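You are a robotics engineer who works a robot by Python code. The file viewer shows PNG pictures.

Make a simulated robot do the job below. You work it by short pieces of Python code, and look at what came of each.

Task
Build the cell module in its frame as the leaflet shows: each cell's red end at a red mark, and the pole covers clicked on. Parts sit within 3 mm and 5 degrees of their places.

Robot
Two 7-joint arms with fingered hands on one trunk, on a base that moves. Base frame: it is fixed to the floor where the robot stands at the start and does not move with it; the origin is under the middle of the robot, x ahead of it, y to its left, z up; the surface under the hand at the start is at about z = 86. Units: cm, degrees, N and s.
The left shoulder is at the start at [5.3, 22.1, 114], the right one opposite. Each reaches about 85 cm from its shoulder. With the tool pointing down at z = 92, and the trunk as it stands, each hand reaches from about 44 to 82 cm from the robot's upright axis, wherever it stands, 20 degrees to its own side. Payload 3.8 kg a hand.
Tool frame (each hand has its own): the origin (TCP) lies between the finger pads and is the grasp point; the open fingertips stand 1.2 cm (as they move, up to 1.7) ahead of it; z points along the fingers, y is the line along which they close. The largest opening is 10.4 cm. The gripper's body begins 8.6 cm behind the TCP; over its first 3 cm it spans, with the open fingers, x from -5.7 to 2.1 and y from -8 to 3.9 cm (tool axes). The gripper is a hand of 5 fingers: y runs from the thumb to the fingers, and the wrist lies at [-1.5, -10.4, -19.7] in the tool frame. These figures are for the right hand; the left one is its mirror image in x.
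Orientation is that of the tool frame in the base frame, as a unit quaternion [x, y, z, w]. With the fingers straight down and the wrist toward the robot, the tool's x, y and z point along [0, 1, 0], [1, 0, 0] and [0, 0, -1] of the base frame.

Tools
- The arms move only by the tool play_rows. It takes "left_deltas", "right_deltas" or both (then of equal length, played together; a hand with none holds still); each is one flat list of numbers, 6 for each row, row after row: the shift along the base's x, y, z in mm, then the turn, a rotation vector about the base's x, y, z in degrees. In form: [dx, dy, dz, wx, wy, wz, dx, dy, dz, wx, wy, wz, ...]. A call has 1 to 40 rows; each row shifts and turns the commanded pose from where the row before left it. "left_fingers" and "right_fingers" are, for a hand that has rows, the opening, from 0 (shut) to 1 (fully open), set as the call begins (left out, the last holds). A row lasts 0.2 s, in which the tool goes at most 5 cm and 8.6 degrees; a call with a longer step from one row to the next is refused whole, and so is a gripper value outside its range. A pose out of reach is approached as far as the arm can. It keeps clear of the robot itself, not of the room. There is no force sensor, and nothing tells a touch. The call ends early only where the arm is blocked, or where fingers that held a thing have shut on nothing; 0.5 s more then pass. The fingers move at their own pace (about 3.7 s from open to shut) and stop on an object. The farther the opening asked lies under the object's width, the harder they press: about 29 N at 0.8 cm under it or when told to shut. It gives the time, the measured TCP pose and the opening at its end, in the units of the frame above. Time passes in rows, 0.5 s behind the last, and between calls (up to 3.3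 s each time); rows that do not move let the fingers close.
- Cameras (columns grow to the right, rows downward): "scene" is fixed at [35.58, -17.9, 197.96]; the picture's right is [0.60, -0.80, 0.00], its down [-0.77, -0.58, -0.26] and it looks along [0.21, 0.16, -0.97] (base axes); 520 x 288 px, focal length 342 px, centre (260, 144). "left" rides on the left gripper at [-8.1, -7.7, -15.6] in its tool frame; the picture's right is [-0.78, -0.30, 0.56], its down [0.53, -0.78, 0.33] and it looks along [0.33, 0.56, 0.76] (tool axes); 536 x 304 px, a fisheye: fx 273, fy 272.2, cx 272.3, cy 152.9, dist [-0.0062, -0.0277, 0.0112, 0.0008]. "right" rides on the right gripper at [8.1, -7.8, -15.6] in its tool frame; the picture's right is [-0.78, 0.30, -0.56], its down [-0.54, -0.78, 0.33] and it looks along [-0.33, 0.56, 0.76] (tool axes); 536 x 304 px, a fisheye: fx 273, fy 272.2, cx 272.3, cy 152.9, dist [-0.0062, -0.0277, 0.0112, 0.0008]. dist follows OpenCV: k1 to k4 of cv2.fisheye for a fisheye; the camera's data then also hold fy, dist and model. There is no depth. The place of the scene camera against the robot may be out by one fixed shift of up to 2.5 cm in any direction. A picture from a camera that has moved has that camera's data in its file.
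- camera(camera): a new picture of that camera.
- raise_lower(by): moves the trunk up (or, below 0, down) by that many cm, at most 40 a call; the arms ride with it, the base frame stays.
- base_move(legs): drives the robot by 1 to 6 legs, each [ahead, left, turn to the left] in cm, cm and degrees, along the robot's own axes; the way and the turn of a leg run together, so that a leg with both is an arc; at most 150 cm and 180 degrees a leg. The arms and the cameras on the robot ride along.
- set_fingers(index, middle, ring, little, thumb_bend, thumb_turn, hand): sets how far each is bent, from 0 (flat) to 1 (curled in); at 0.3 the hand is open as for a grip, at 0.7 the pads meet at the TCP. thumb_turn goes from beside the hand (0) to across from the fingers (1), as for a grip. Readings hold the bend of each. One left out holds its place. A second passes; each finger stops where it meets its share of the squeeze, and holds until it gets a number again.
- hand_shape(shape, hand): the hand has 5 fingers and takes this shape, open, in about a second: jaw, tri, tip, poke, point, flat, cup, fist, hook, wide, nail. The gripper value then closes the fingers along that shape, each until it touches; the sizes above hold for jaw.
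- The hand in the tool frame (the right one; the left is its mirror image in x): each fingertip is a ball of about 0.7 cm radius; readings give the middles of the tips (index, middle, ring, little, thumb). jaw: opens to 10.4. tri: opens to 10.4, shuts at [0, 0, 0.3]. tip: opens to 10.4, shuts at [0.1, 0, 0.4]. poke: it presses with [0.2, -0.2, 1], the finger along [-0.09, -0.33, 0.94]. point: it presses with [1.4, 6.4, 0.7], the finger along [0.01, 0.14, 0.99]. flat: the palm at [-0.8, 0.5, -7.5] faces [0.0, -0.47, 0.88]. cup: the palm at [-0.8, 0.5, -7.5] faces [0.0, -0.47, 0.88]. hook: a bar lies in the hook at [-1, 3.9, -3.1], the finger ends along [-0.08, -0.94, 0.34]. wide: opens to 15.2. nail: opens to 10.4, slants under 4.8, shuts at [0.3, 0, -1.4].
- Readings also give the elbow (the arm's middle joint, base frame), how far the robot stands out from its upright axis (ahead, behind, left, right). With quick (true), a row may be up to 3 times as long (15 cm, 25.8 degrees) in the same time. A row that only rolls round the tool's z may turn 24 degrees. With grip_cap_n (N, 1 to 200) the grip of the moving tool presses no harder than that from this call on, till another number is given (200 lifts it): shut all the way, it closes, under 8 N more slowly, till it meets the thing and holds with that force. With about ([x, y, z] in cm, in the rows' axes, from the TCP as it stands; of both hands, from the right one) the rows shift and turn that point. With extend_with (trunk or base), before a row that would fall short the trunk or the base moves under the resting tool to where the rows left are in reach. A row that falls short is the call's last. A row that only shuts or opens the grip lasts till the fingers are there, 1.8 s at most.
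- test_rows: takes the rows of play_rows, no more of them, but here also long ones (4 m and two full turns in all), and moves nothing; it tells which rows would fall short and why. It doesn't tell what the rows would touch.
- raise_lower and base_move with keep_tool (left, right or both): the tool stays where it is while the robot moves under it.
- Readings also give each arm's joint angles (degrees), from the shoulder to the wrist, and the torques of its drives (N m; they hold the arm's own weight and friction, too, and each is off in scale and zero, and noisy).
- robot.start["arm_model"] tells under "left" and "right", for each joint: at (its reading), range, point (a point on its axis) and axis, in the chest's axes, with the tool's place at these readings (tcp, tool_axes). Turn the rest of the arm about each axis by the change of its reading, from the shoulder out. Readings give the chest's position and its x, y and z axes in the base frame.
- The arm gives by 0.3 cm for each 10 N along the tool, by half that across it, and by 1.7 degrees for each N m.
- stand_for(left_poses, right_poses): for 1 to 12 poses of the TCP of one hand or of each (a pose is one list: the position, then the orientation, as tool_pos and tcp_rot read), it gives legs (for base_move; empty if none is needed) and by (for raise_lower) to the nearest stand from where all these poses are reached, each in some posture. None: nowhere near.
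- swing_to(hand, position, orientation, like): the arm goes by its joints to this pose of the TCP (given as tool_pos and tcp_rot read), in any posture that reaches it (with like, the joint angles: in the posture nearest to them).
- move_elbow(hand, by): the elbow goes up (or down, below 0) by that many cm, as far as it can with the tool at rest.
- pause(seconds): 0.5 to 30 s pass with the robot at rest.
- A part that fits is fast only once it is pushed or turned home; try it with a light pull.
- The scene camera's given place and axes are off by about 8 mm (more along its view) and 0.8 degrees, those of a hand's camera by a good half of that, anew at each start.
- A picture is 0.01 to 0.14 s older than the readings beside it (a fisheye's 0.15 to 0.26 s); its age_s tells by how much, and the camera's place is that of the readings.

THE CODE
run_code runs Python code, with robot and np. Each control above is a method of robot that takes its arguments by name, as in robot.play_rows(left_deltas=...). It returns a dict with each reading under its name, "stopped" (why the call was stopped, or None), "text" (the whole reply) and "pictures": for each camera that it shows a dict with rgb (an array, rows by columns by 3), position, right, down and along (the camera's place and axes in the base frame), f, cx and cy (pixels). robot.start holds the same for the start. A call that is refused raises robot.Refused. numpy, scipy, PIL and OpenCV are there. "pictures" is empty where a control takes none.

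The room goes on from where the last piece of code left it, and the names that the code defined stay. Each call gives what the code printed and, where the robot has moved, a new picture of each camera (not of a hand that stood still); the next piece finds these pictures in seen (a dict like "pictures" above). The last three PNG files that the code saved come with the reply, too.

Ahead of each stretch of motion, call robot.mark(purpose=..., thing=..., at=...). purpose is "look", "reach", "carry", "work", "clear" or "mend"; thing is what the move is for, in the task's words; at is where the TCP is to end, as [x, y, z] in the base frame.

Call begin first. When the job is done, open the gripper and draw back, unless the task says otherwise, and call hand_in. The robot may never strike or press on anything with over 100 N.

Request:
begin()

```text
The code runs in /workdir/runs/start0.
time: 0.0
left_tool_pos: [47.81, 27.65, 115.77]
left_tcp_rot: [0.707, 0.707, 0.0, 0.0]
left_width: 10.37
left_shape: jaw
left_bend: [0.3, 0.3, 0.3, 0.3, 0.3, 0.97]
left_fingertips: [[-0.67, 5.78, 0.31], [1.11, 5.86, 0.38], [2.79, 5.92, 0.0], [4.32, 5.73, -1.81], [0.02, -5.88, 0.18]]
left_joint angles: [76.7, 51.3, -21.6, 113.1, 63.8, -115.2, 34.9]
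left_joint torques: [15.76, 0.65, 4.2, 0.66, -0.18, 0.42, 0.09]
left_elbow: [23.81, 43.97, 109.36]
right_tool_pos: [57.5, -22.55, 115.46]
right_tcp_rot: [0.707, 0.707, -0.001, 0.0]
right_width: 10.39
right_shape: jaw
right_bend: [0.3, 0.3, 0.3, 0.3, 0.3, 0.97]
right_fingertips: [[0.53, 5.85, 0.31], [-1.1, 5.89, 0.35], [-2.83, 5.89, 0.0], [-4.28, 5.7, -1.9], [0.05, -5.91, 0.26]]
right_joint angles: [94.7, 44.2, -48.1, 93.4, -117.8, 101.2, -144.2]
right_joint torques: [16.67, 0.64, 5.15, 0.9, -0.58, -1.01, -0.01]
right_elbow: [27.67, -40.91, 114.45]
trunk travel left (down, up): [-21.9, 23.7]
robot x, y, heading: [0.29, -0.09, 0.1]
stands out: [65.1, 31.6, 52.2, 48.9]
chest position: [1.43, 0.01, 114.59]
chest axes: [[0.9889, 0.0, -0.1484], [0.0, 1.0, 0.0], [0.1484, 0.0, 0.9889]]
at 0 s; pictures: scene, right, left
```

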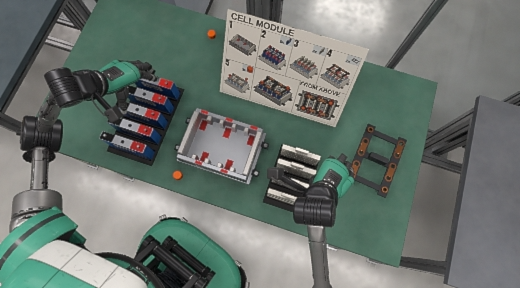

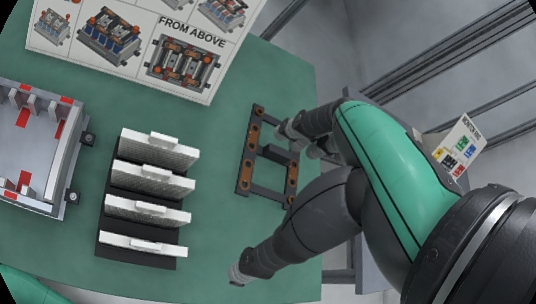

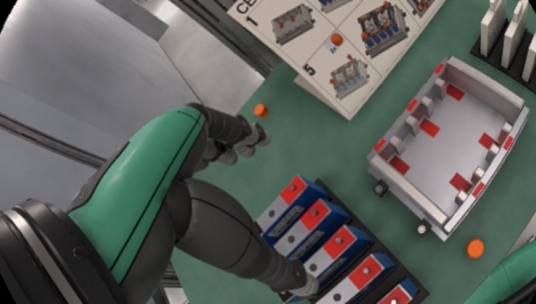

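```python
from PIL import Image
import cv2, os
print(robot.start.keys())
P=robot.start['pictures']
for k,v in P.items():
    print(k,{a:(b if a!='rgb' else b.shape) for a,b in v.items()})
def show(img,name,box=None,s=4):
    im=Image.fromarray(img)
    if box: im=im.crop(box)
    im=im.resize((int(im.width*s),int(im.height*s)),Image.LANCZOS)
    im.save(name)
show(P['scene']['rgb'],'a.png',(210,0,380,135),8)
show(P['scene']['rgb'],'b.png',(80,20,440,240),4)
show(P['right']['rgb'],'c.png',(0,0,330,300),4)
print(robot.start['arm_model'])
print(os.listdir('.'))
```

```text
dict_keys(['stopped', 'text', 'time', 'left_tool_pos', 'left_tcp_rot', 'left_width', 'left_shape', 'left_bend', 'left_fingertips', 'left_joint angles', 'left_joint torques', 'left_elbow', 'right_tool_pos', 'right_tcp_rot', 'right_width', 'right_shape', 'right_bend', 'right_fingertips', 'right_joint angles', 'right_joint torques', 'right_elbow', 'trunk travel left (down, up)', 'robot x, y, heading', 'stands out', 'chest position', 'chest axes', 'pictures', 'arm_model'])
scene {'position': array([ 35.58, -17.9 , 197.96]), 'right': array([ 0.6022, -0.7983,  0.    ]), 'down': array([-0.7709, -0.5815, -0.2601]), 'along': array([ 0.2076,  0.1566, -0.9656]), 'f': 342.0, 'cx': 260.0, 'cy': 144.0, 'age_s': 0.017, 'rgb': (288, 520, 3)}
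right {'position': array([ 49.71, -14.31, 131.04]), 'right': array([ 0.2959, -0.7763,  0.5567]), 'down': array([-0.7779, -0.534 , -0.3312]), 'along': array([ 0.5543, -0.335 , -0.7619]), 'f': 273.0, 'cx': 272.3, 'cy': 152.9, 'fy': 272.2, 'dist': array([-0.0062, -0.0277,  0.0112,  0.0008]), 'model': 'fisheye', 'age_s': 0.213, 'rgb': (304, 536, 3)}
left {'position': array([ 40.11,  19.4 , 131.35]), 'right': array([-0.2958, -0.7756, -0.5576]), 'down': array([-0.7771,  0.5348, -0.3317]), 'along': array([ 0.5555,  0.3352, -0.7609]), 'f': 273.0, 'cx': 272.3, 'cy': 152.9, 'fy': 272.2, 'dist': array([-0.0062, -0.0277,  0.0112,  0.0008]), 'model': 'fisheye', 'age_s': 0.176, 'rgb': (304, 536, 3)}
{'left': {'at': [76.68, 51.34, -21.64, 113.06, 63.78, -115.17, 34.92], 'range': [[-66.0, 170.0], [-23.0, 147.0], [-147.0, 147.0], [2.0, 144.0], [-164.0, 164.0], [-115.0, 115.0], [-172.0, 172.0]], 'point': [[3.96, 15.21, 0.02], [3.96, 22.11, 0.02], [9.29, 28.95, -1.24], [23.18, 44.23, -1.69], [27.68, 40.66, 7.57], [32.51, 29.11, 26.03], [36.43, 29.11, 22.18]], 'axis': [[0.0, -1.0, 0.0], [0.2301, 0.0, 0.9732], [-0.6079, -0.7809, 0.1437], [0.6216, -0.5806, -0.5259], [-0.2165, 0.5178, -0.8276], [-0.4008, -0.8202, -0.4083], [-0.7136, 0.0, 0.7005]], 'slides': [False, False, False, False, False, False, False], 'tcp': [45.76, 27.61, 8.07], 'tool_axes': [[-0.0002, 1.0, -0.0002], [0.9889, 0.0003, 0.1483], [0.1483, -0.0002, -0.9889]]}, 'right': {'at': [94.66, 44.15, -48.08, 93.36, -117.85, 101.17, -144.22], 'range': [[-66.0, 170.0], [-23.0, 147.0], [-147.0, 147.0], [2.0, 144.0], [-164.0, 164.0], [-115.0, 115.0], [-172.0, 172.0]], 'point': [[3.96, -15.21, 0.02], [3.96, -22.11, 0.02], [10.23, -28.22, 0.53], [26.21, -40.88, 3.82], [32.81, -36.82, 11.5], [42.16, -24.02, 27.19], [46.09, -24.02, 23.33]], 'axis':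 [[0.0, -1.0, 0.0], [0.0815, 0.0, -0.9967], [0.7151, -0.6966, 0.0584], [-0.5245, -0.4793, 0.7037], [0.4195, 0.5737, 0.7034], [-0.4101, 0.8111, -0.417], [0.7132, 0.0002, -0.701]], 'slides': [False, False, False, False, False, False, False], 'tcp': [55.41, -22.52, 9.22], 'tool_axes': [[-0.0003, 1.0, 0.0], [0.989, 0.0003, 0.1477], [0.1477, 0.0, -0.989]]}}
['now.json', '.link', '.new', 'a.png', '.mark', 'c.png', '.shown', 'printed.txt', 'pics', 'b.png']
at 0 s; pictures: a.png, b.png, c.png
```

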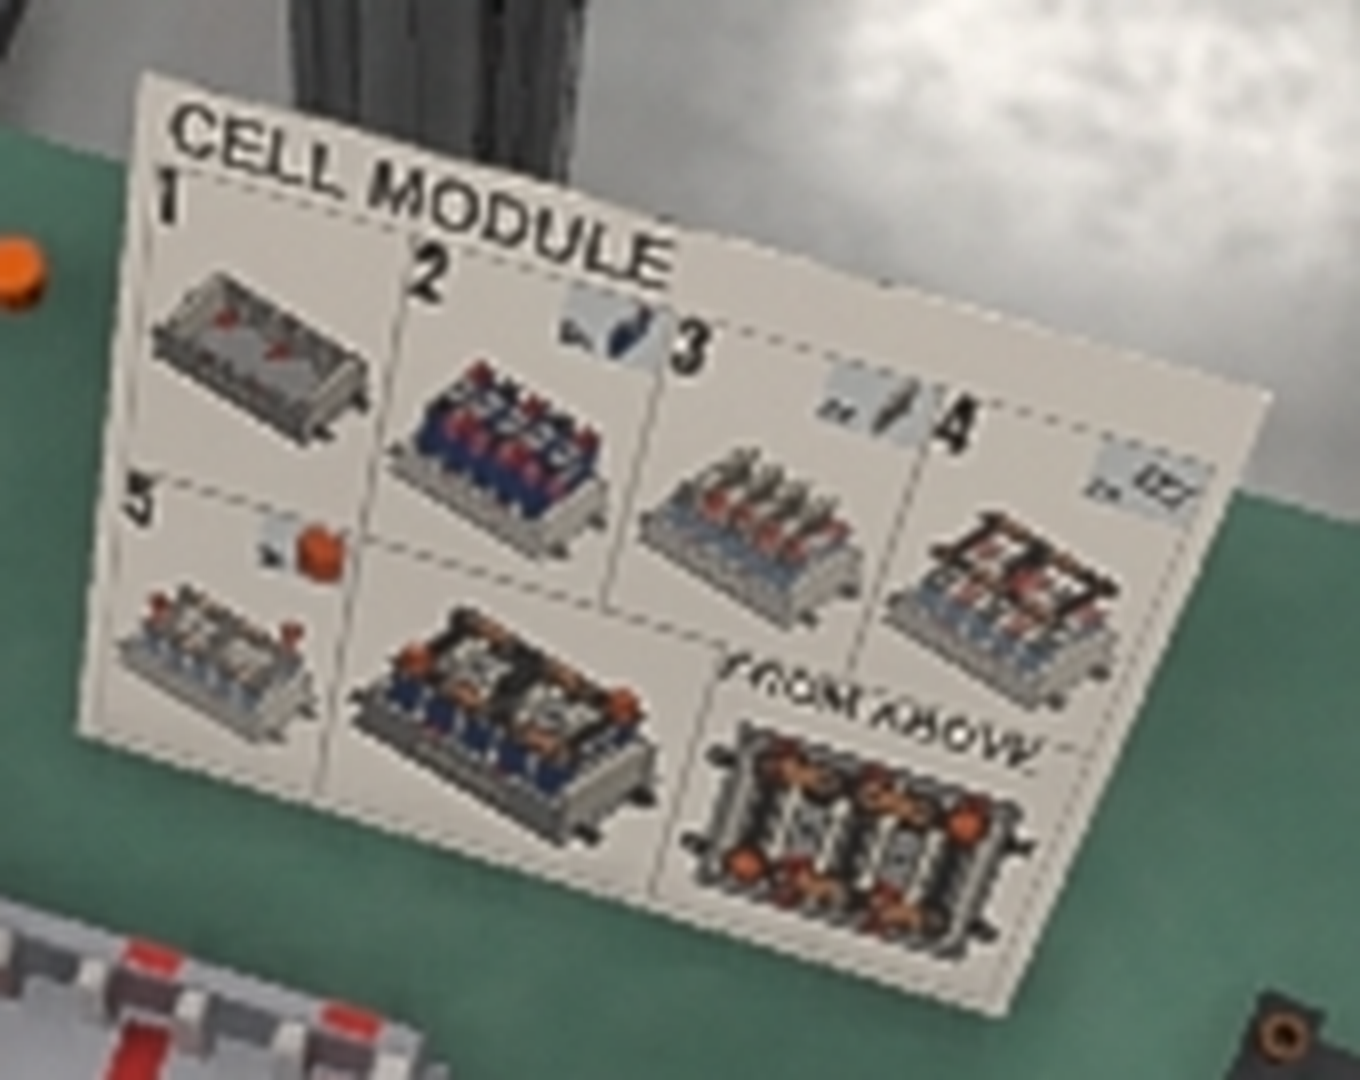

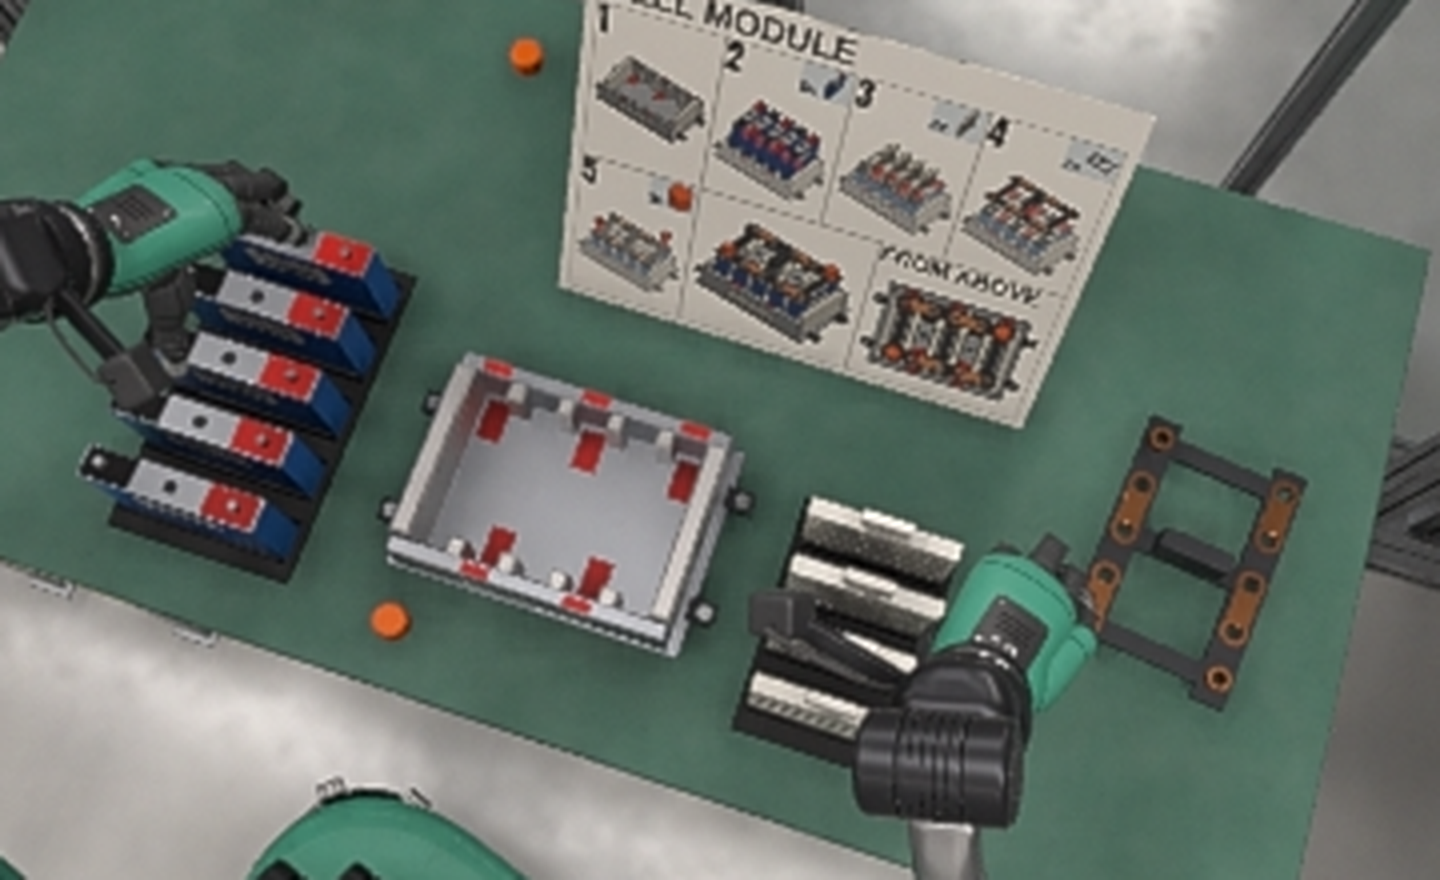

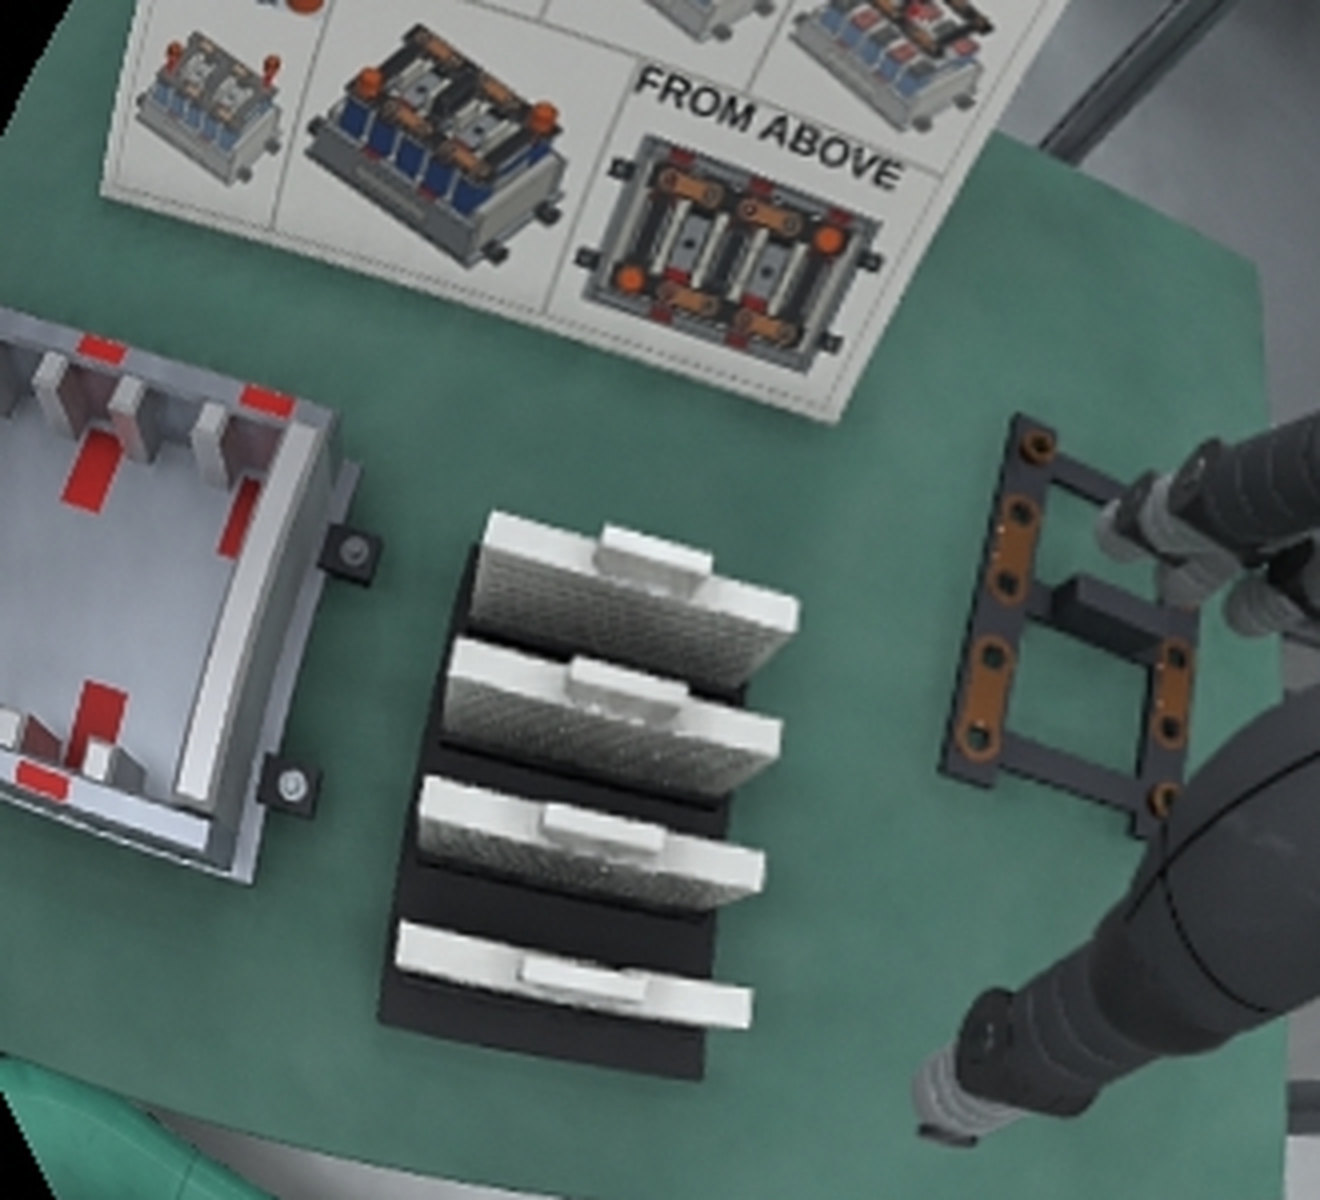

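```python
from scipy.spatial.transform import Rotation as Rot
from scipy.optimize import least_squares
np.set_printoptions(precision=2,suppress=True,linewidth=150)
def camR(c): return np.array([c['right'],c['down'],c['along']],float)
def proj(c,X):
    X=np.asarray(X,float); q=(X-c['position'])@camR(c).T
    if 'dist' in c:
        r=np.hypot(q[...,0],q[...,1])+1e-12; th=np.arctan2(r,q[...,2]); k=c['dist']
        td=th*(1+k[0]*th**2+k[1]*th**4+k[2]*th**6+k[3]*th**8)
        return np.stack([c['cx']+c['f']*td*q[...,0]/r,c['cy']+c['fy']*td*q[...,1]/r],-1)
    return np.stack([c['cx']+c['f']*q[...,0]/q[...,2],c['cy']+c['f']*q[...,1]/q[...,2]],-1)
def ray(c,uv):
    u,v=uv
    x=(u-c['cx'])/c['f']; y=(v-c['cy'])/c.get('fy',c['f'])
    if 'dist' in c:
        td=np.hypot(x,y)+1e-12; th=td; k=c['dist']
        for i in range(20): th=td/(1+k[0]*th**2+k[1]*th**4+k[2]*th**6+k[3]*th**8)
        d=np.array([np.sin(th)*x/td,np.sin(th)*y/td,np.cos(th)])
    else: d=np.array([x,y,1.]); d/=np.linalg.norm(d)
    return d@camR(c)
def hit(c,uv,z):
    d=ray(c,uv); return c['position']+d*(z-c['position'][2])/d[2]
def tri(obs):
    A=np.zeros((3,3));b=np.zeros(3)
    for c,uv in obs:
        d=ray(c,uv); M=np.eye(3)-np.outer(d,d); A+=M; b+=M@c['position']
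    X=np.linalg.solve(A,b)
    return X,[ (proj(c,X)-uv).round(1) for c,uv in obs]
def snap(name,n=6):
    ps=[robot.camera(camera=name)['pictures'][name] for i in range(n)]
    c=dict(ps[-1]); c['rgb']=np.mean([p['rgb'].astype(float) for p in ps],0).round().astype(np.uint8)
    return c
def ortho(c,z,x0,x1,y0,y1,s=20,grid=5,name=None):
    # picture up = +x, left = +y
    H=int((x1-x0)*s);W=int((y1-y0)*s)
    xs=x1-(np.arange(H)+.5)/s; ys=y1-(np.arange(W)+.5)/s
    X=np.stack(np.broadcast_arrays(xs[:,None],ys[None,:],z),-1)
    uv=proj(c,X).astype(np.float32)
    im=cv2.remap(c['rgb'],uv[...,0],uv[...,1],cv2.INTER_CUBIC)
    if grid:
        for x in np.arange(np.ceil(x0/grid)*grid,x1,grid):
            r=int((x1-x)*s); cv2.putText(im,'%g'%x,(0,r),0,.45,(255,255,0),1)
            for y in np.arange(np.ceil(y0/grid)*grid,y1,grid):
                cv2.drawMarker(im,(int((y1-y)*s),r),(255,255,0),cv2.MARKER_CROSS,6)
        for y in np.arange(np.ceil(y0/grid)*grid,y1,grid):
            cv2.putText(im,'%g'%y,(int((y1-y)*s),12),0,.45,(255,255,0),1)
    if name: Image.fromarray(im).save(name)
    return im
S0=snap('scene');L0=snap('left');R0=snap('right')
r=robot.camera(camera='scene'); print(r['text'], r.keys())
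ortho(S0,86,20,100,-55,50,13,name='a.png')
show(L0['rgb'],'b.png',(220,0,536,304),4)
show(S0['rgb'],'c.png',(210,0,380,135),8)
```

```text
taken dict_keys(['stopped', 'text', 'taken', 'pictures'])
at 0 s; pictures: a.png, b.png, c.png
```

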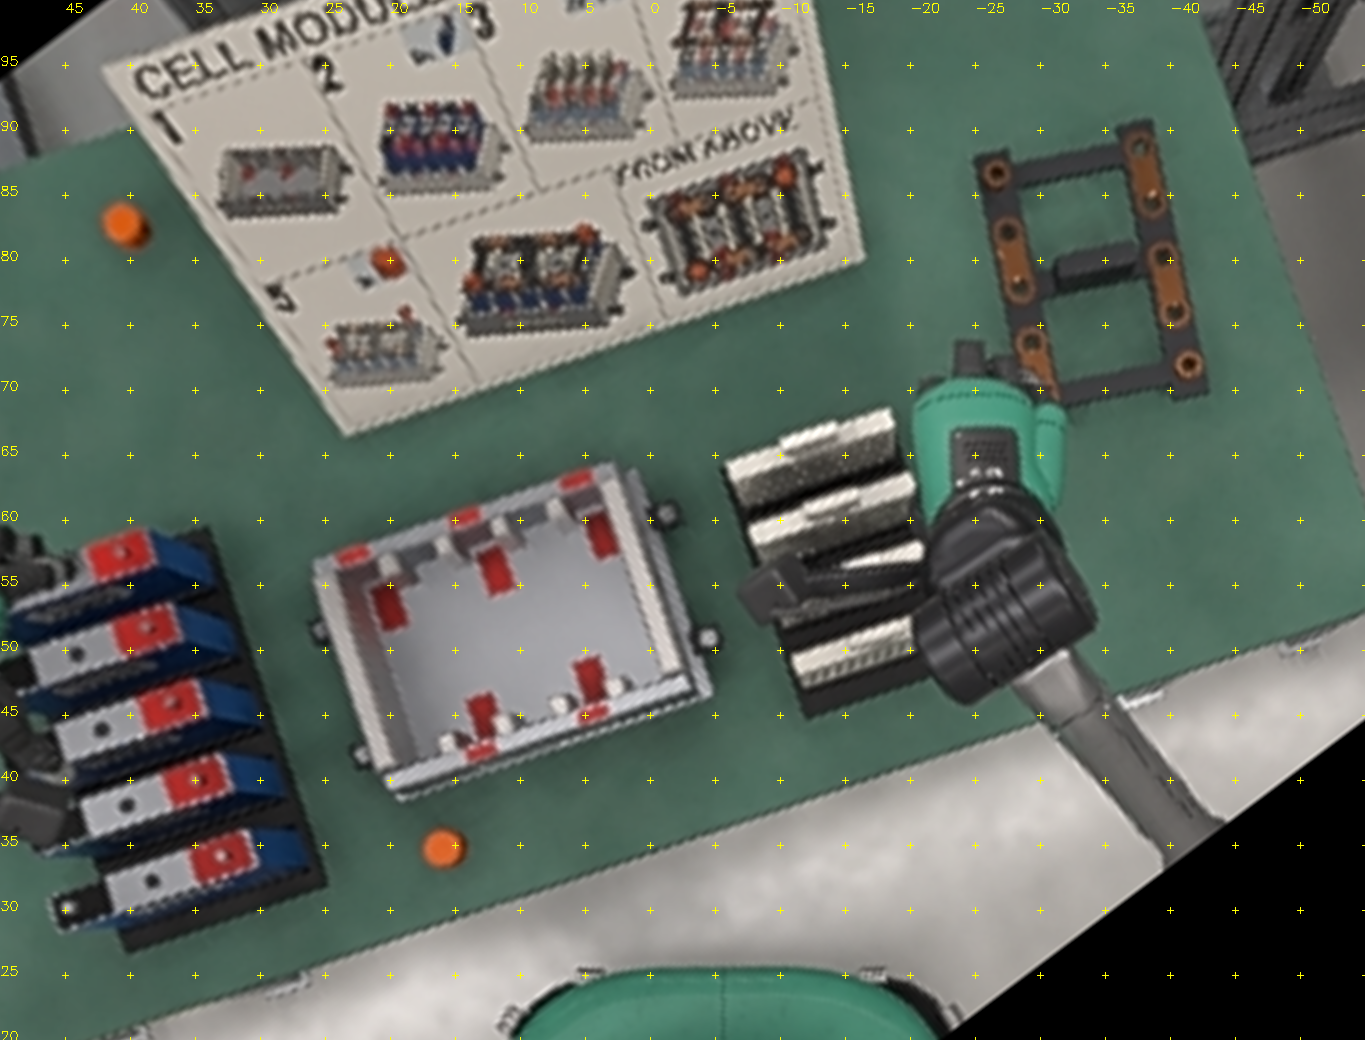

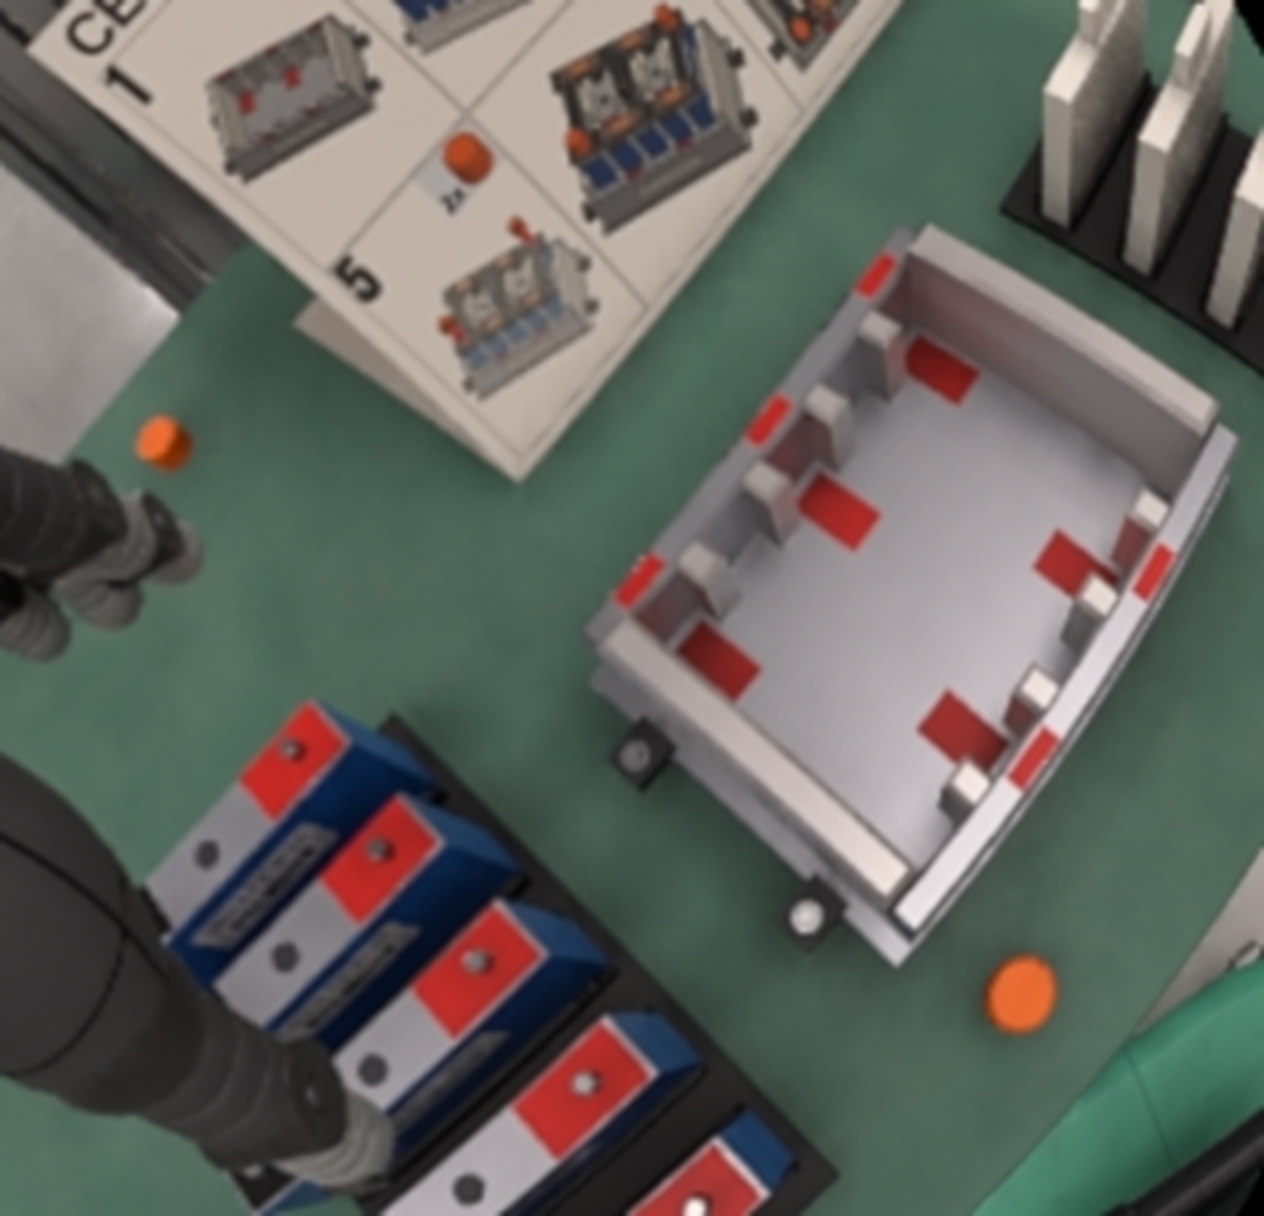

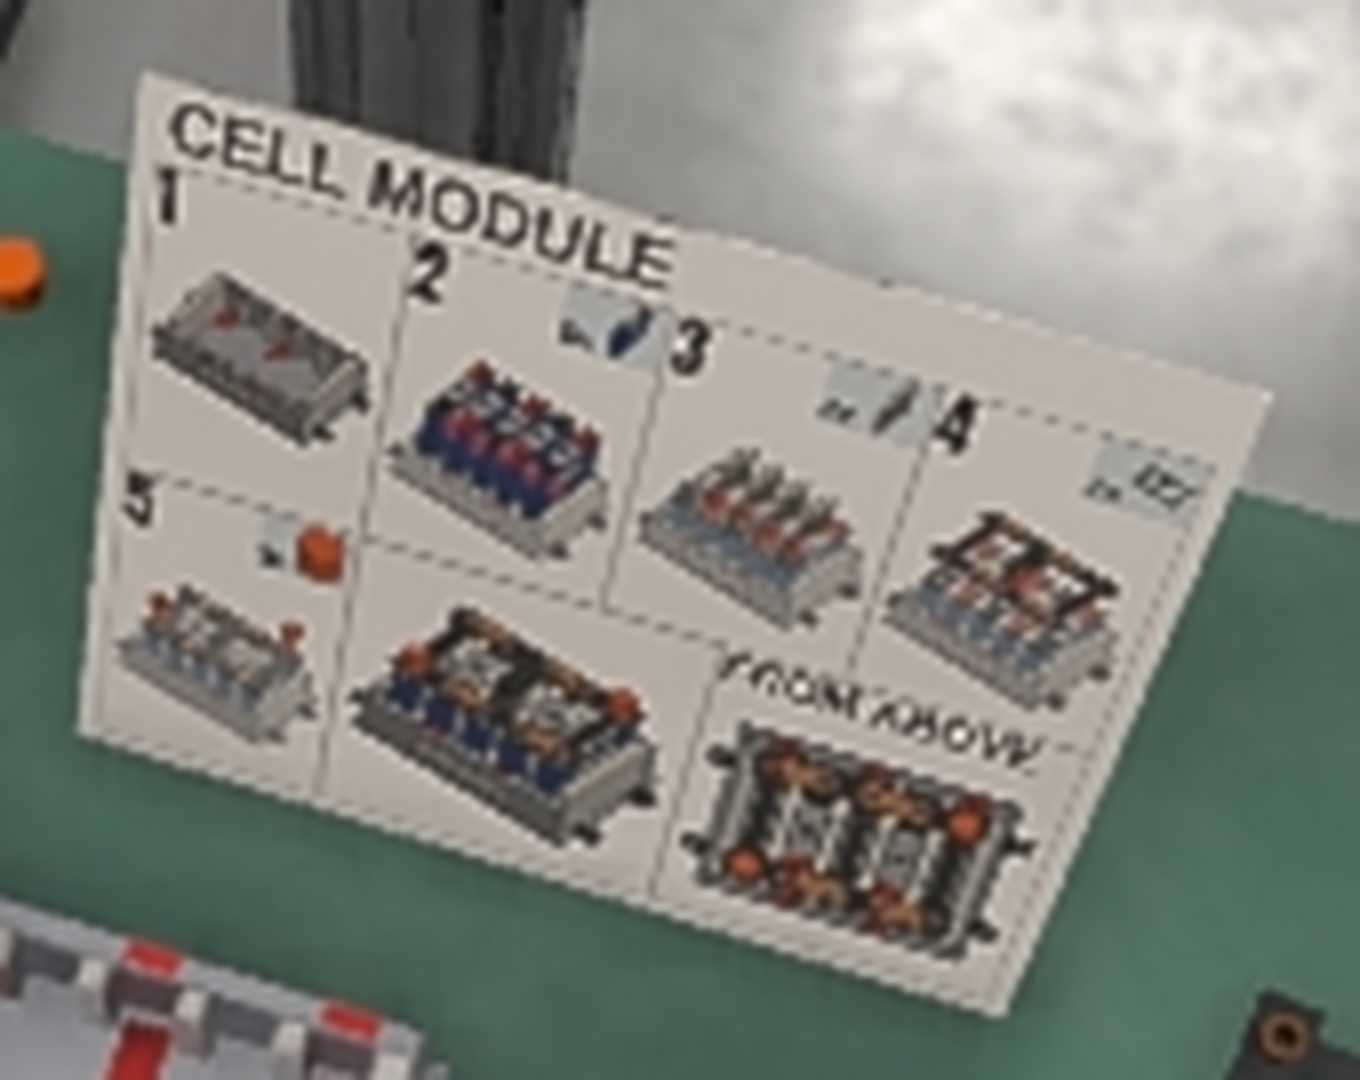

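```python
def zoom(c,box,s,name,pts=None,lines=None,gamma=1,step=10):
    x0,y0,x1,y1=box
    img=c['rgb'] if isinstance(c,dict) else c
    M=np.array([[s,0,-x0*s],[0,s,-y0*s]],float)   # pixel centre (x0,y0) -> (0,0)
    im=cv2.warpAffine(img,M,(int((x1-x0)*s),int((y1-y0)*s)),flags=cv2.INTER_CUBIC)
    if gamma!=1: im=(255*(im/255.)**gamma).astype(np.uint8)
    im=np.ascontiguousarray(im)
    for x in range(int(np.ceil(x0/step)*step),int(x1),step):
        cv2.putText(im,str(x),(int((x-x0)*s)+1,12),0,.4,(255,255,0),1); cv2.line(im,(int((x-x0)*s),0),(int((x-x0)*s),6),(255,255,0))
    for y in range(int(np.ceil(y0/step)*step),int(y1),step):
        cv2.putText(im,str(y),(8,int((y-y0)*s)+4),0,.4,(255,255,0),1); cv2.line(im,(0,int((y-y0)*s)),(6,int((y-y0)*s)),(255,255,0))
    f=lambda p:(int(round((p[0]-x0)*s)),int(round((p[1]-y0)*s)))
    if pts is not None:
        for p in pts: cv2.drawMarker(im,f(p),(0,255,255),cv2.MARKER_CROSS,9)
    if lines is not None:
        for l in lines:
            col=l[2] if len(l)>2 else (0,255,0)
            uv=proj(c,np.linspace(l[0],l[1],12))
            cv2.polylines(im,[np.array([f(p) for p in uv],np.int32)],False,col,1,cv2.LINE_AA)
    Image.fromarray(im).save(name)
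    return im
zoom(L0,(350,40,536,270),6,'a.png')
zoom(R0,(0,60,210,290),6,'b.png')
zoom(S0,(160,95,280,195),10,'c.png')
```

```text
at 0 s; pictures: a.png, b.png, c.png
```

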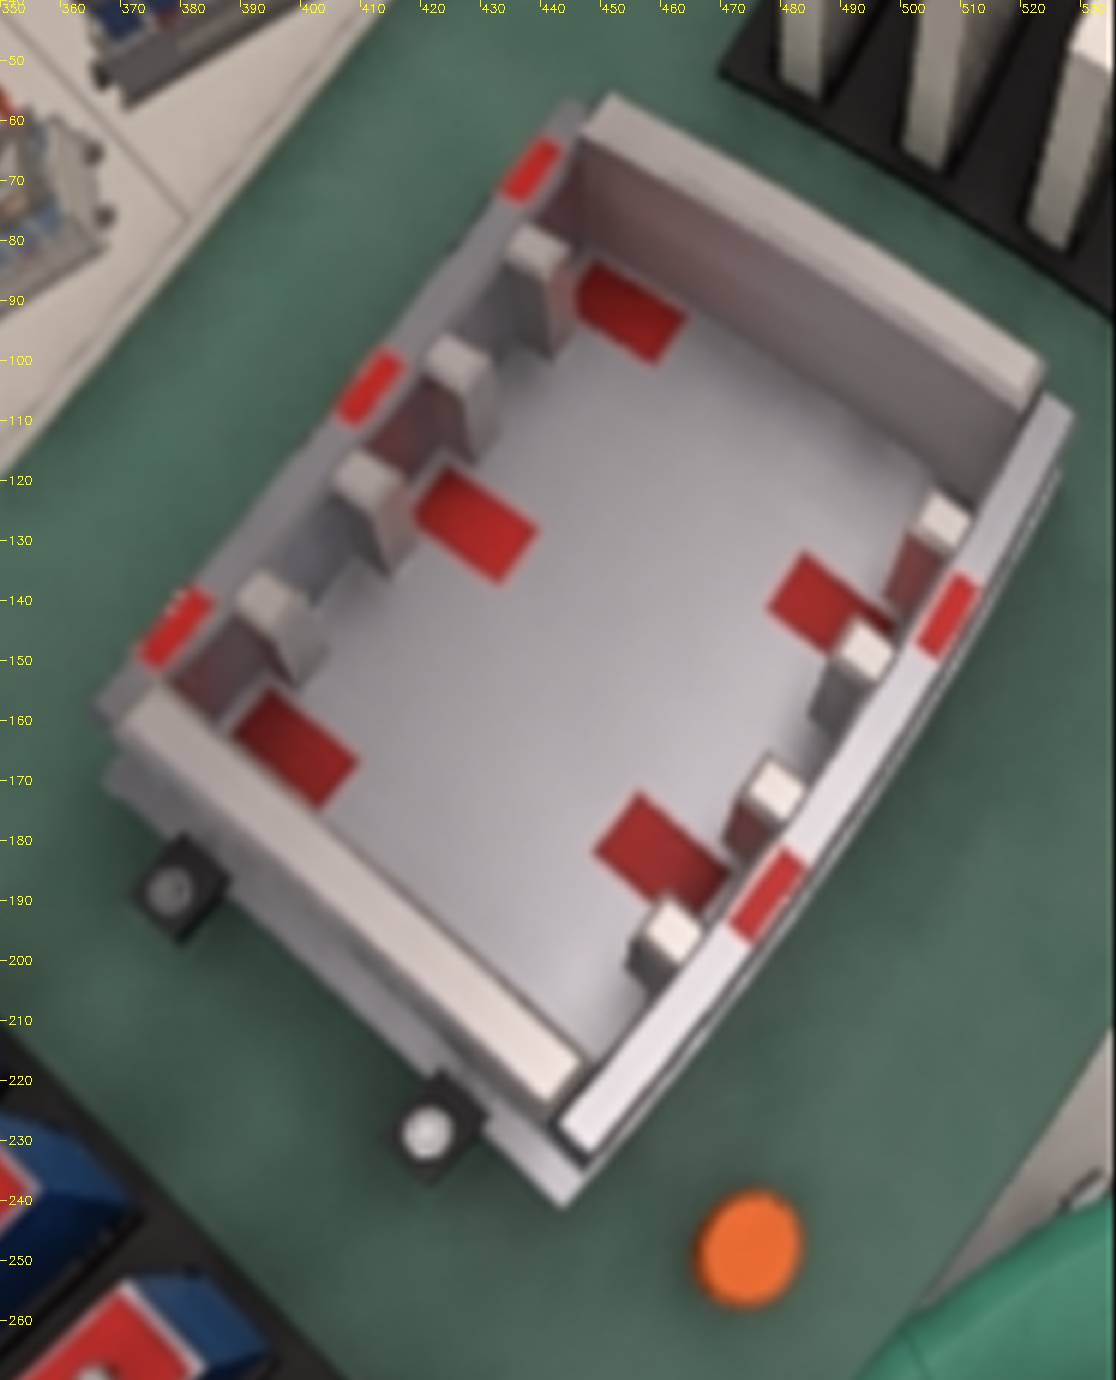

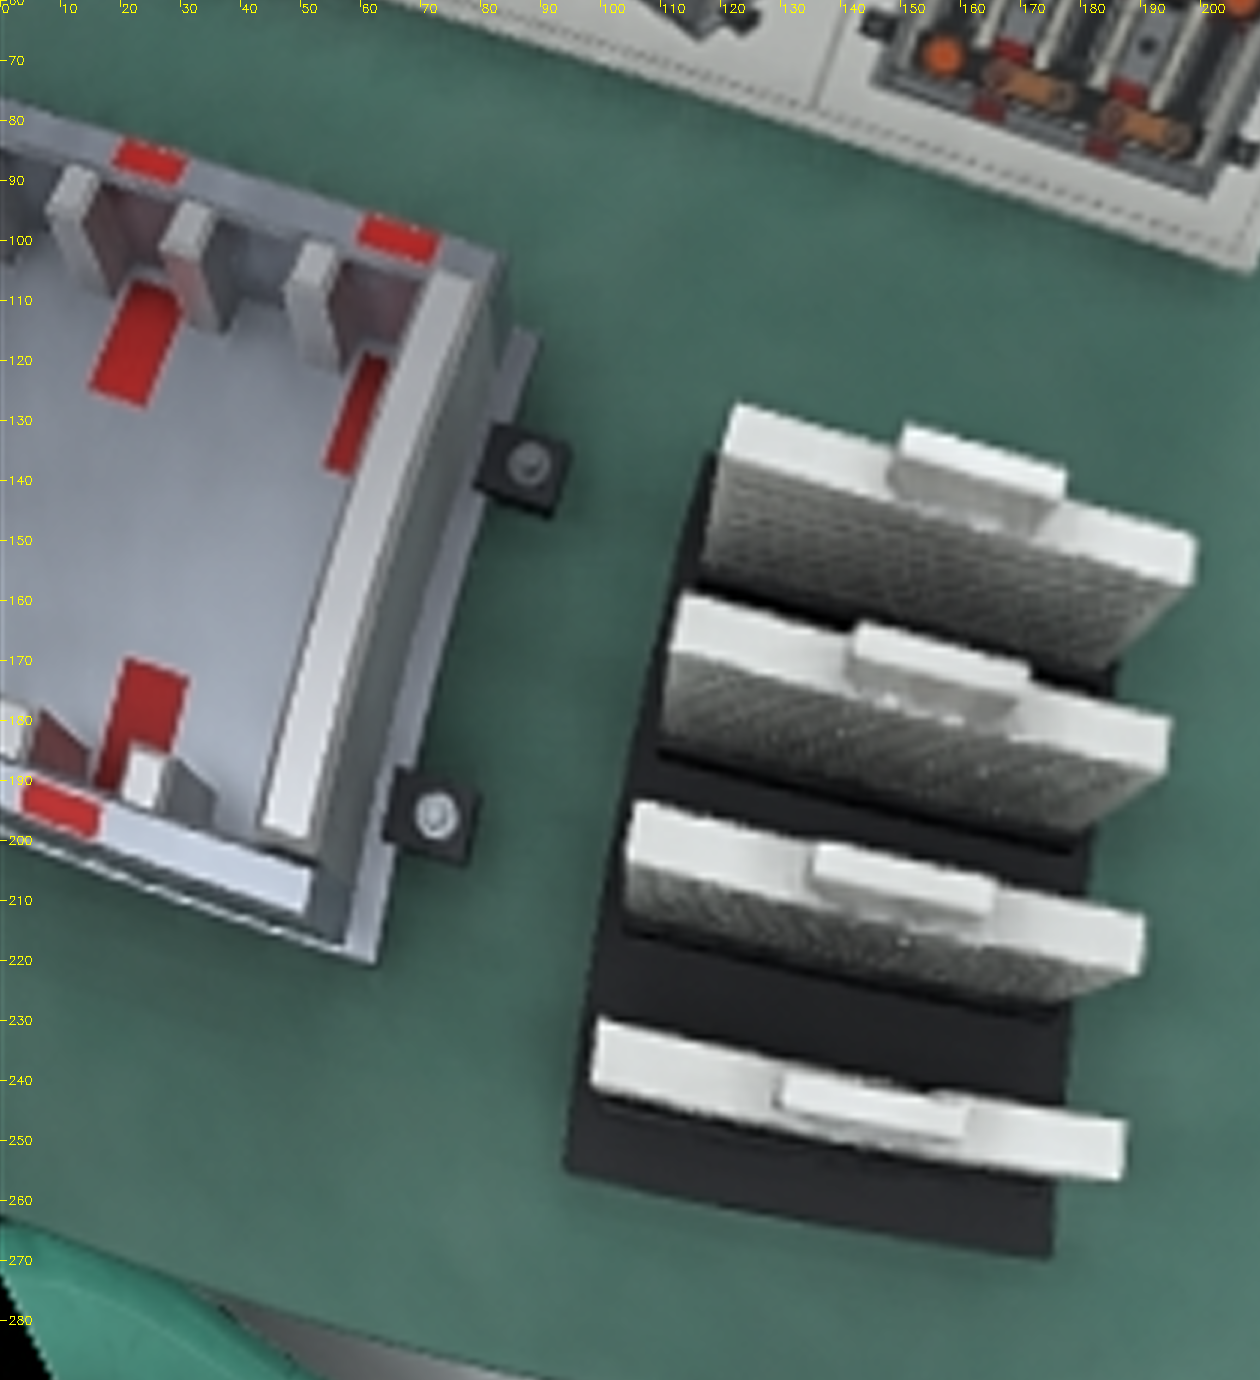

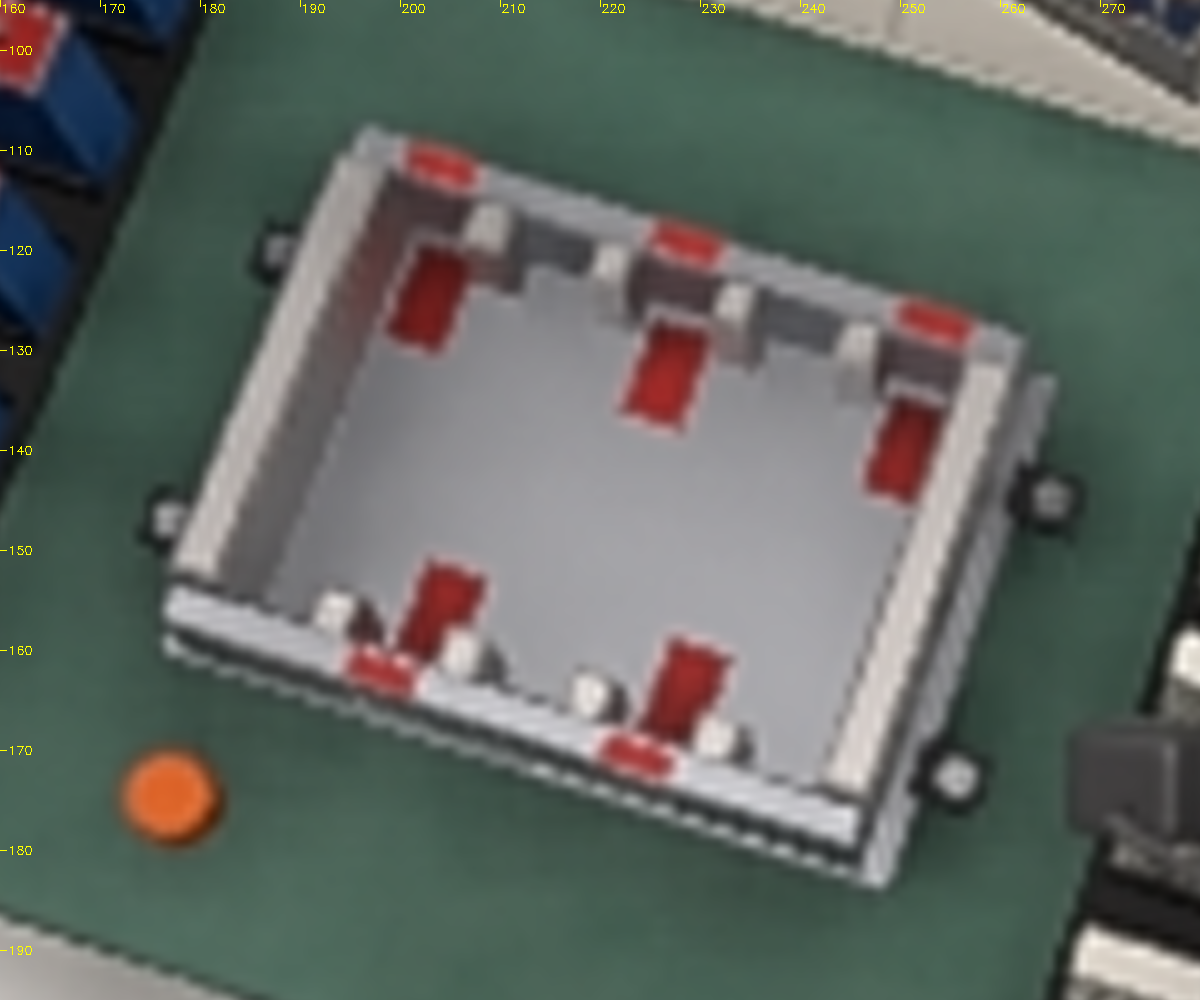

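```python
from scipy import ndimage as ndi
def blobs(c,kind='red',thr=60,minpx=4):
    im=c['rgb'].astype(float)
    if kind=='red': m=im[...,0]-np.maximum(im[...,1],im[...,2])*1.0
    lab,n=ndi.label(m>thr); out=[]
    for i in range(1,n+1):
        k=lab==i
        if k.sum()<minpx: continue
        k2=ndi.binary_dilation(k,iterations=1)
        w=np.clip(m,0,np.percentile(m[k],70))*k2
        cy,cx=ndi.center_of_mass(w); out.append((round(cx,2),round(cy,2),int(k.sum())))
    return out
for c in (S0,L0,R0): print(blobs(c))
zoom(L0,(230,160,440,304),6,'a.png',gamma=.7)
zoom(S0,(90,65,195,175),10,'b.png',gamma=.7)
zoom(S0,(255,115,415,220),8,'c.png',gamma=.7)
```

```text
[(np.float64(211.0), np.float64(33.35), 43), (np.float64(249.7), np.float64(68.53), 16), (np.float64(164.89), np.float64(82.97), 88), (np.float64(158.08), np.float64(98.03), 88), (np.float64(330.45), np.float64(102.52), 4), (np.float64(151.38), np.float64(113.59), 100), (np.float64(204.26), np.float64(111.76), 17), (np.float64(228.72), np.float64(119.5), 17), (np.float64(203.01), np.float64(125.29), 29), (np.float64(144.1), np.float64(129.55), 98), (np.float64(253.62), np.float64(127.43), 17), (np.float64(226.61), np.float64(132.89), 45), (np.float64(250.12), np.float64(140.84), 30), (np.float64(137.04), np.float64(146.0), 92), (np.float64(204.0), np.float64(155.53), 34), (np.float64(228.4), np.float64(163.6), 37), (np.float64(198.35), np.float64(162.11), 16), (np.float64(223.73), np.float64(170.5), 18), (np.float64(177.02), np.float64(174.63), 57)]
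[(np.float64(385.85), np.float64(3.5), 11), (np.float64(419.91), np.float64(6.95), 9), (np.float64(281.45), np.float64(25.46), 4), (np.float64(363.66), np.float64(34.58), 15), (np.float64(336.18), np.float64(38.52), 83), (np.float64(350.47), np.float64(57.95), 4), (np.float64(438.56), np.float64(68.66), 57), (np.float64(332.78), np.float64(82.18), 5), (np.float64(454.86), np.float64(92.55), 138), (np.float64(411.66), np.float64(104.72), 72), (np.float64(259.81), np.float64(110.13), 101), (np.float64(429.56), np.float64(127.95), 209), (np.float64(485.92), np.float64(140.5), 143), (np.float64(507.86), np.float64(142.46), 81), (np.float64(379.37), np.float64(144.82), 81), (np.float64(400.36), np.float64(165.47), 154), (np.float64(459.01), np.float64(182.08), 194), (np.float64(292.25), np.float64(190.2), 362), (np.float64(477.79), np.float64(189.06), 91), (np.float64(313.73), np.float64(215.18), 437), (np.float64(338.04), np.float64(242.78), 510), (np.float64(474.81), np.float64(248.24), 247), (np.float64(364.27), np.float64(272.54), 550), (np.float64(395.82), np.float64(296.83), 281)]
[(np.float64(76.23), np.float64(0.72), 7), (np.float64(92.04), np.float64(19.55), 12), (np.float64(135.69), np.float64(28.35), 12), (np.float64(206.67), np.float64(59.36), 15), (np.float64(157.22), np.float64(69.45), 14), (np.float64(168.52), np.float64(68.53), 4), (np.float64(24.92), np.float64(86.96), 50), (np.float64(66.28), np.float64(99.91), 60), (np.float64(22.69), np.float64(117.99), 167), (np.float64(58.68), np.float64(131.14), 49), (np.float64(458.5), np.float64(170.06), 34), (np.float64(23.85), np.float64(178.45), 138), (np.float64(10.11), np.float64(194.62), 73)]
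at 0 s; pictures: a.png, b.png, c.png
```

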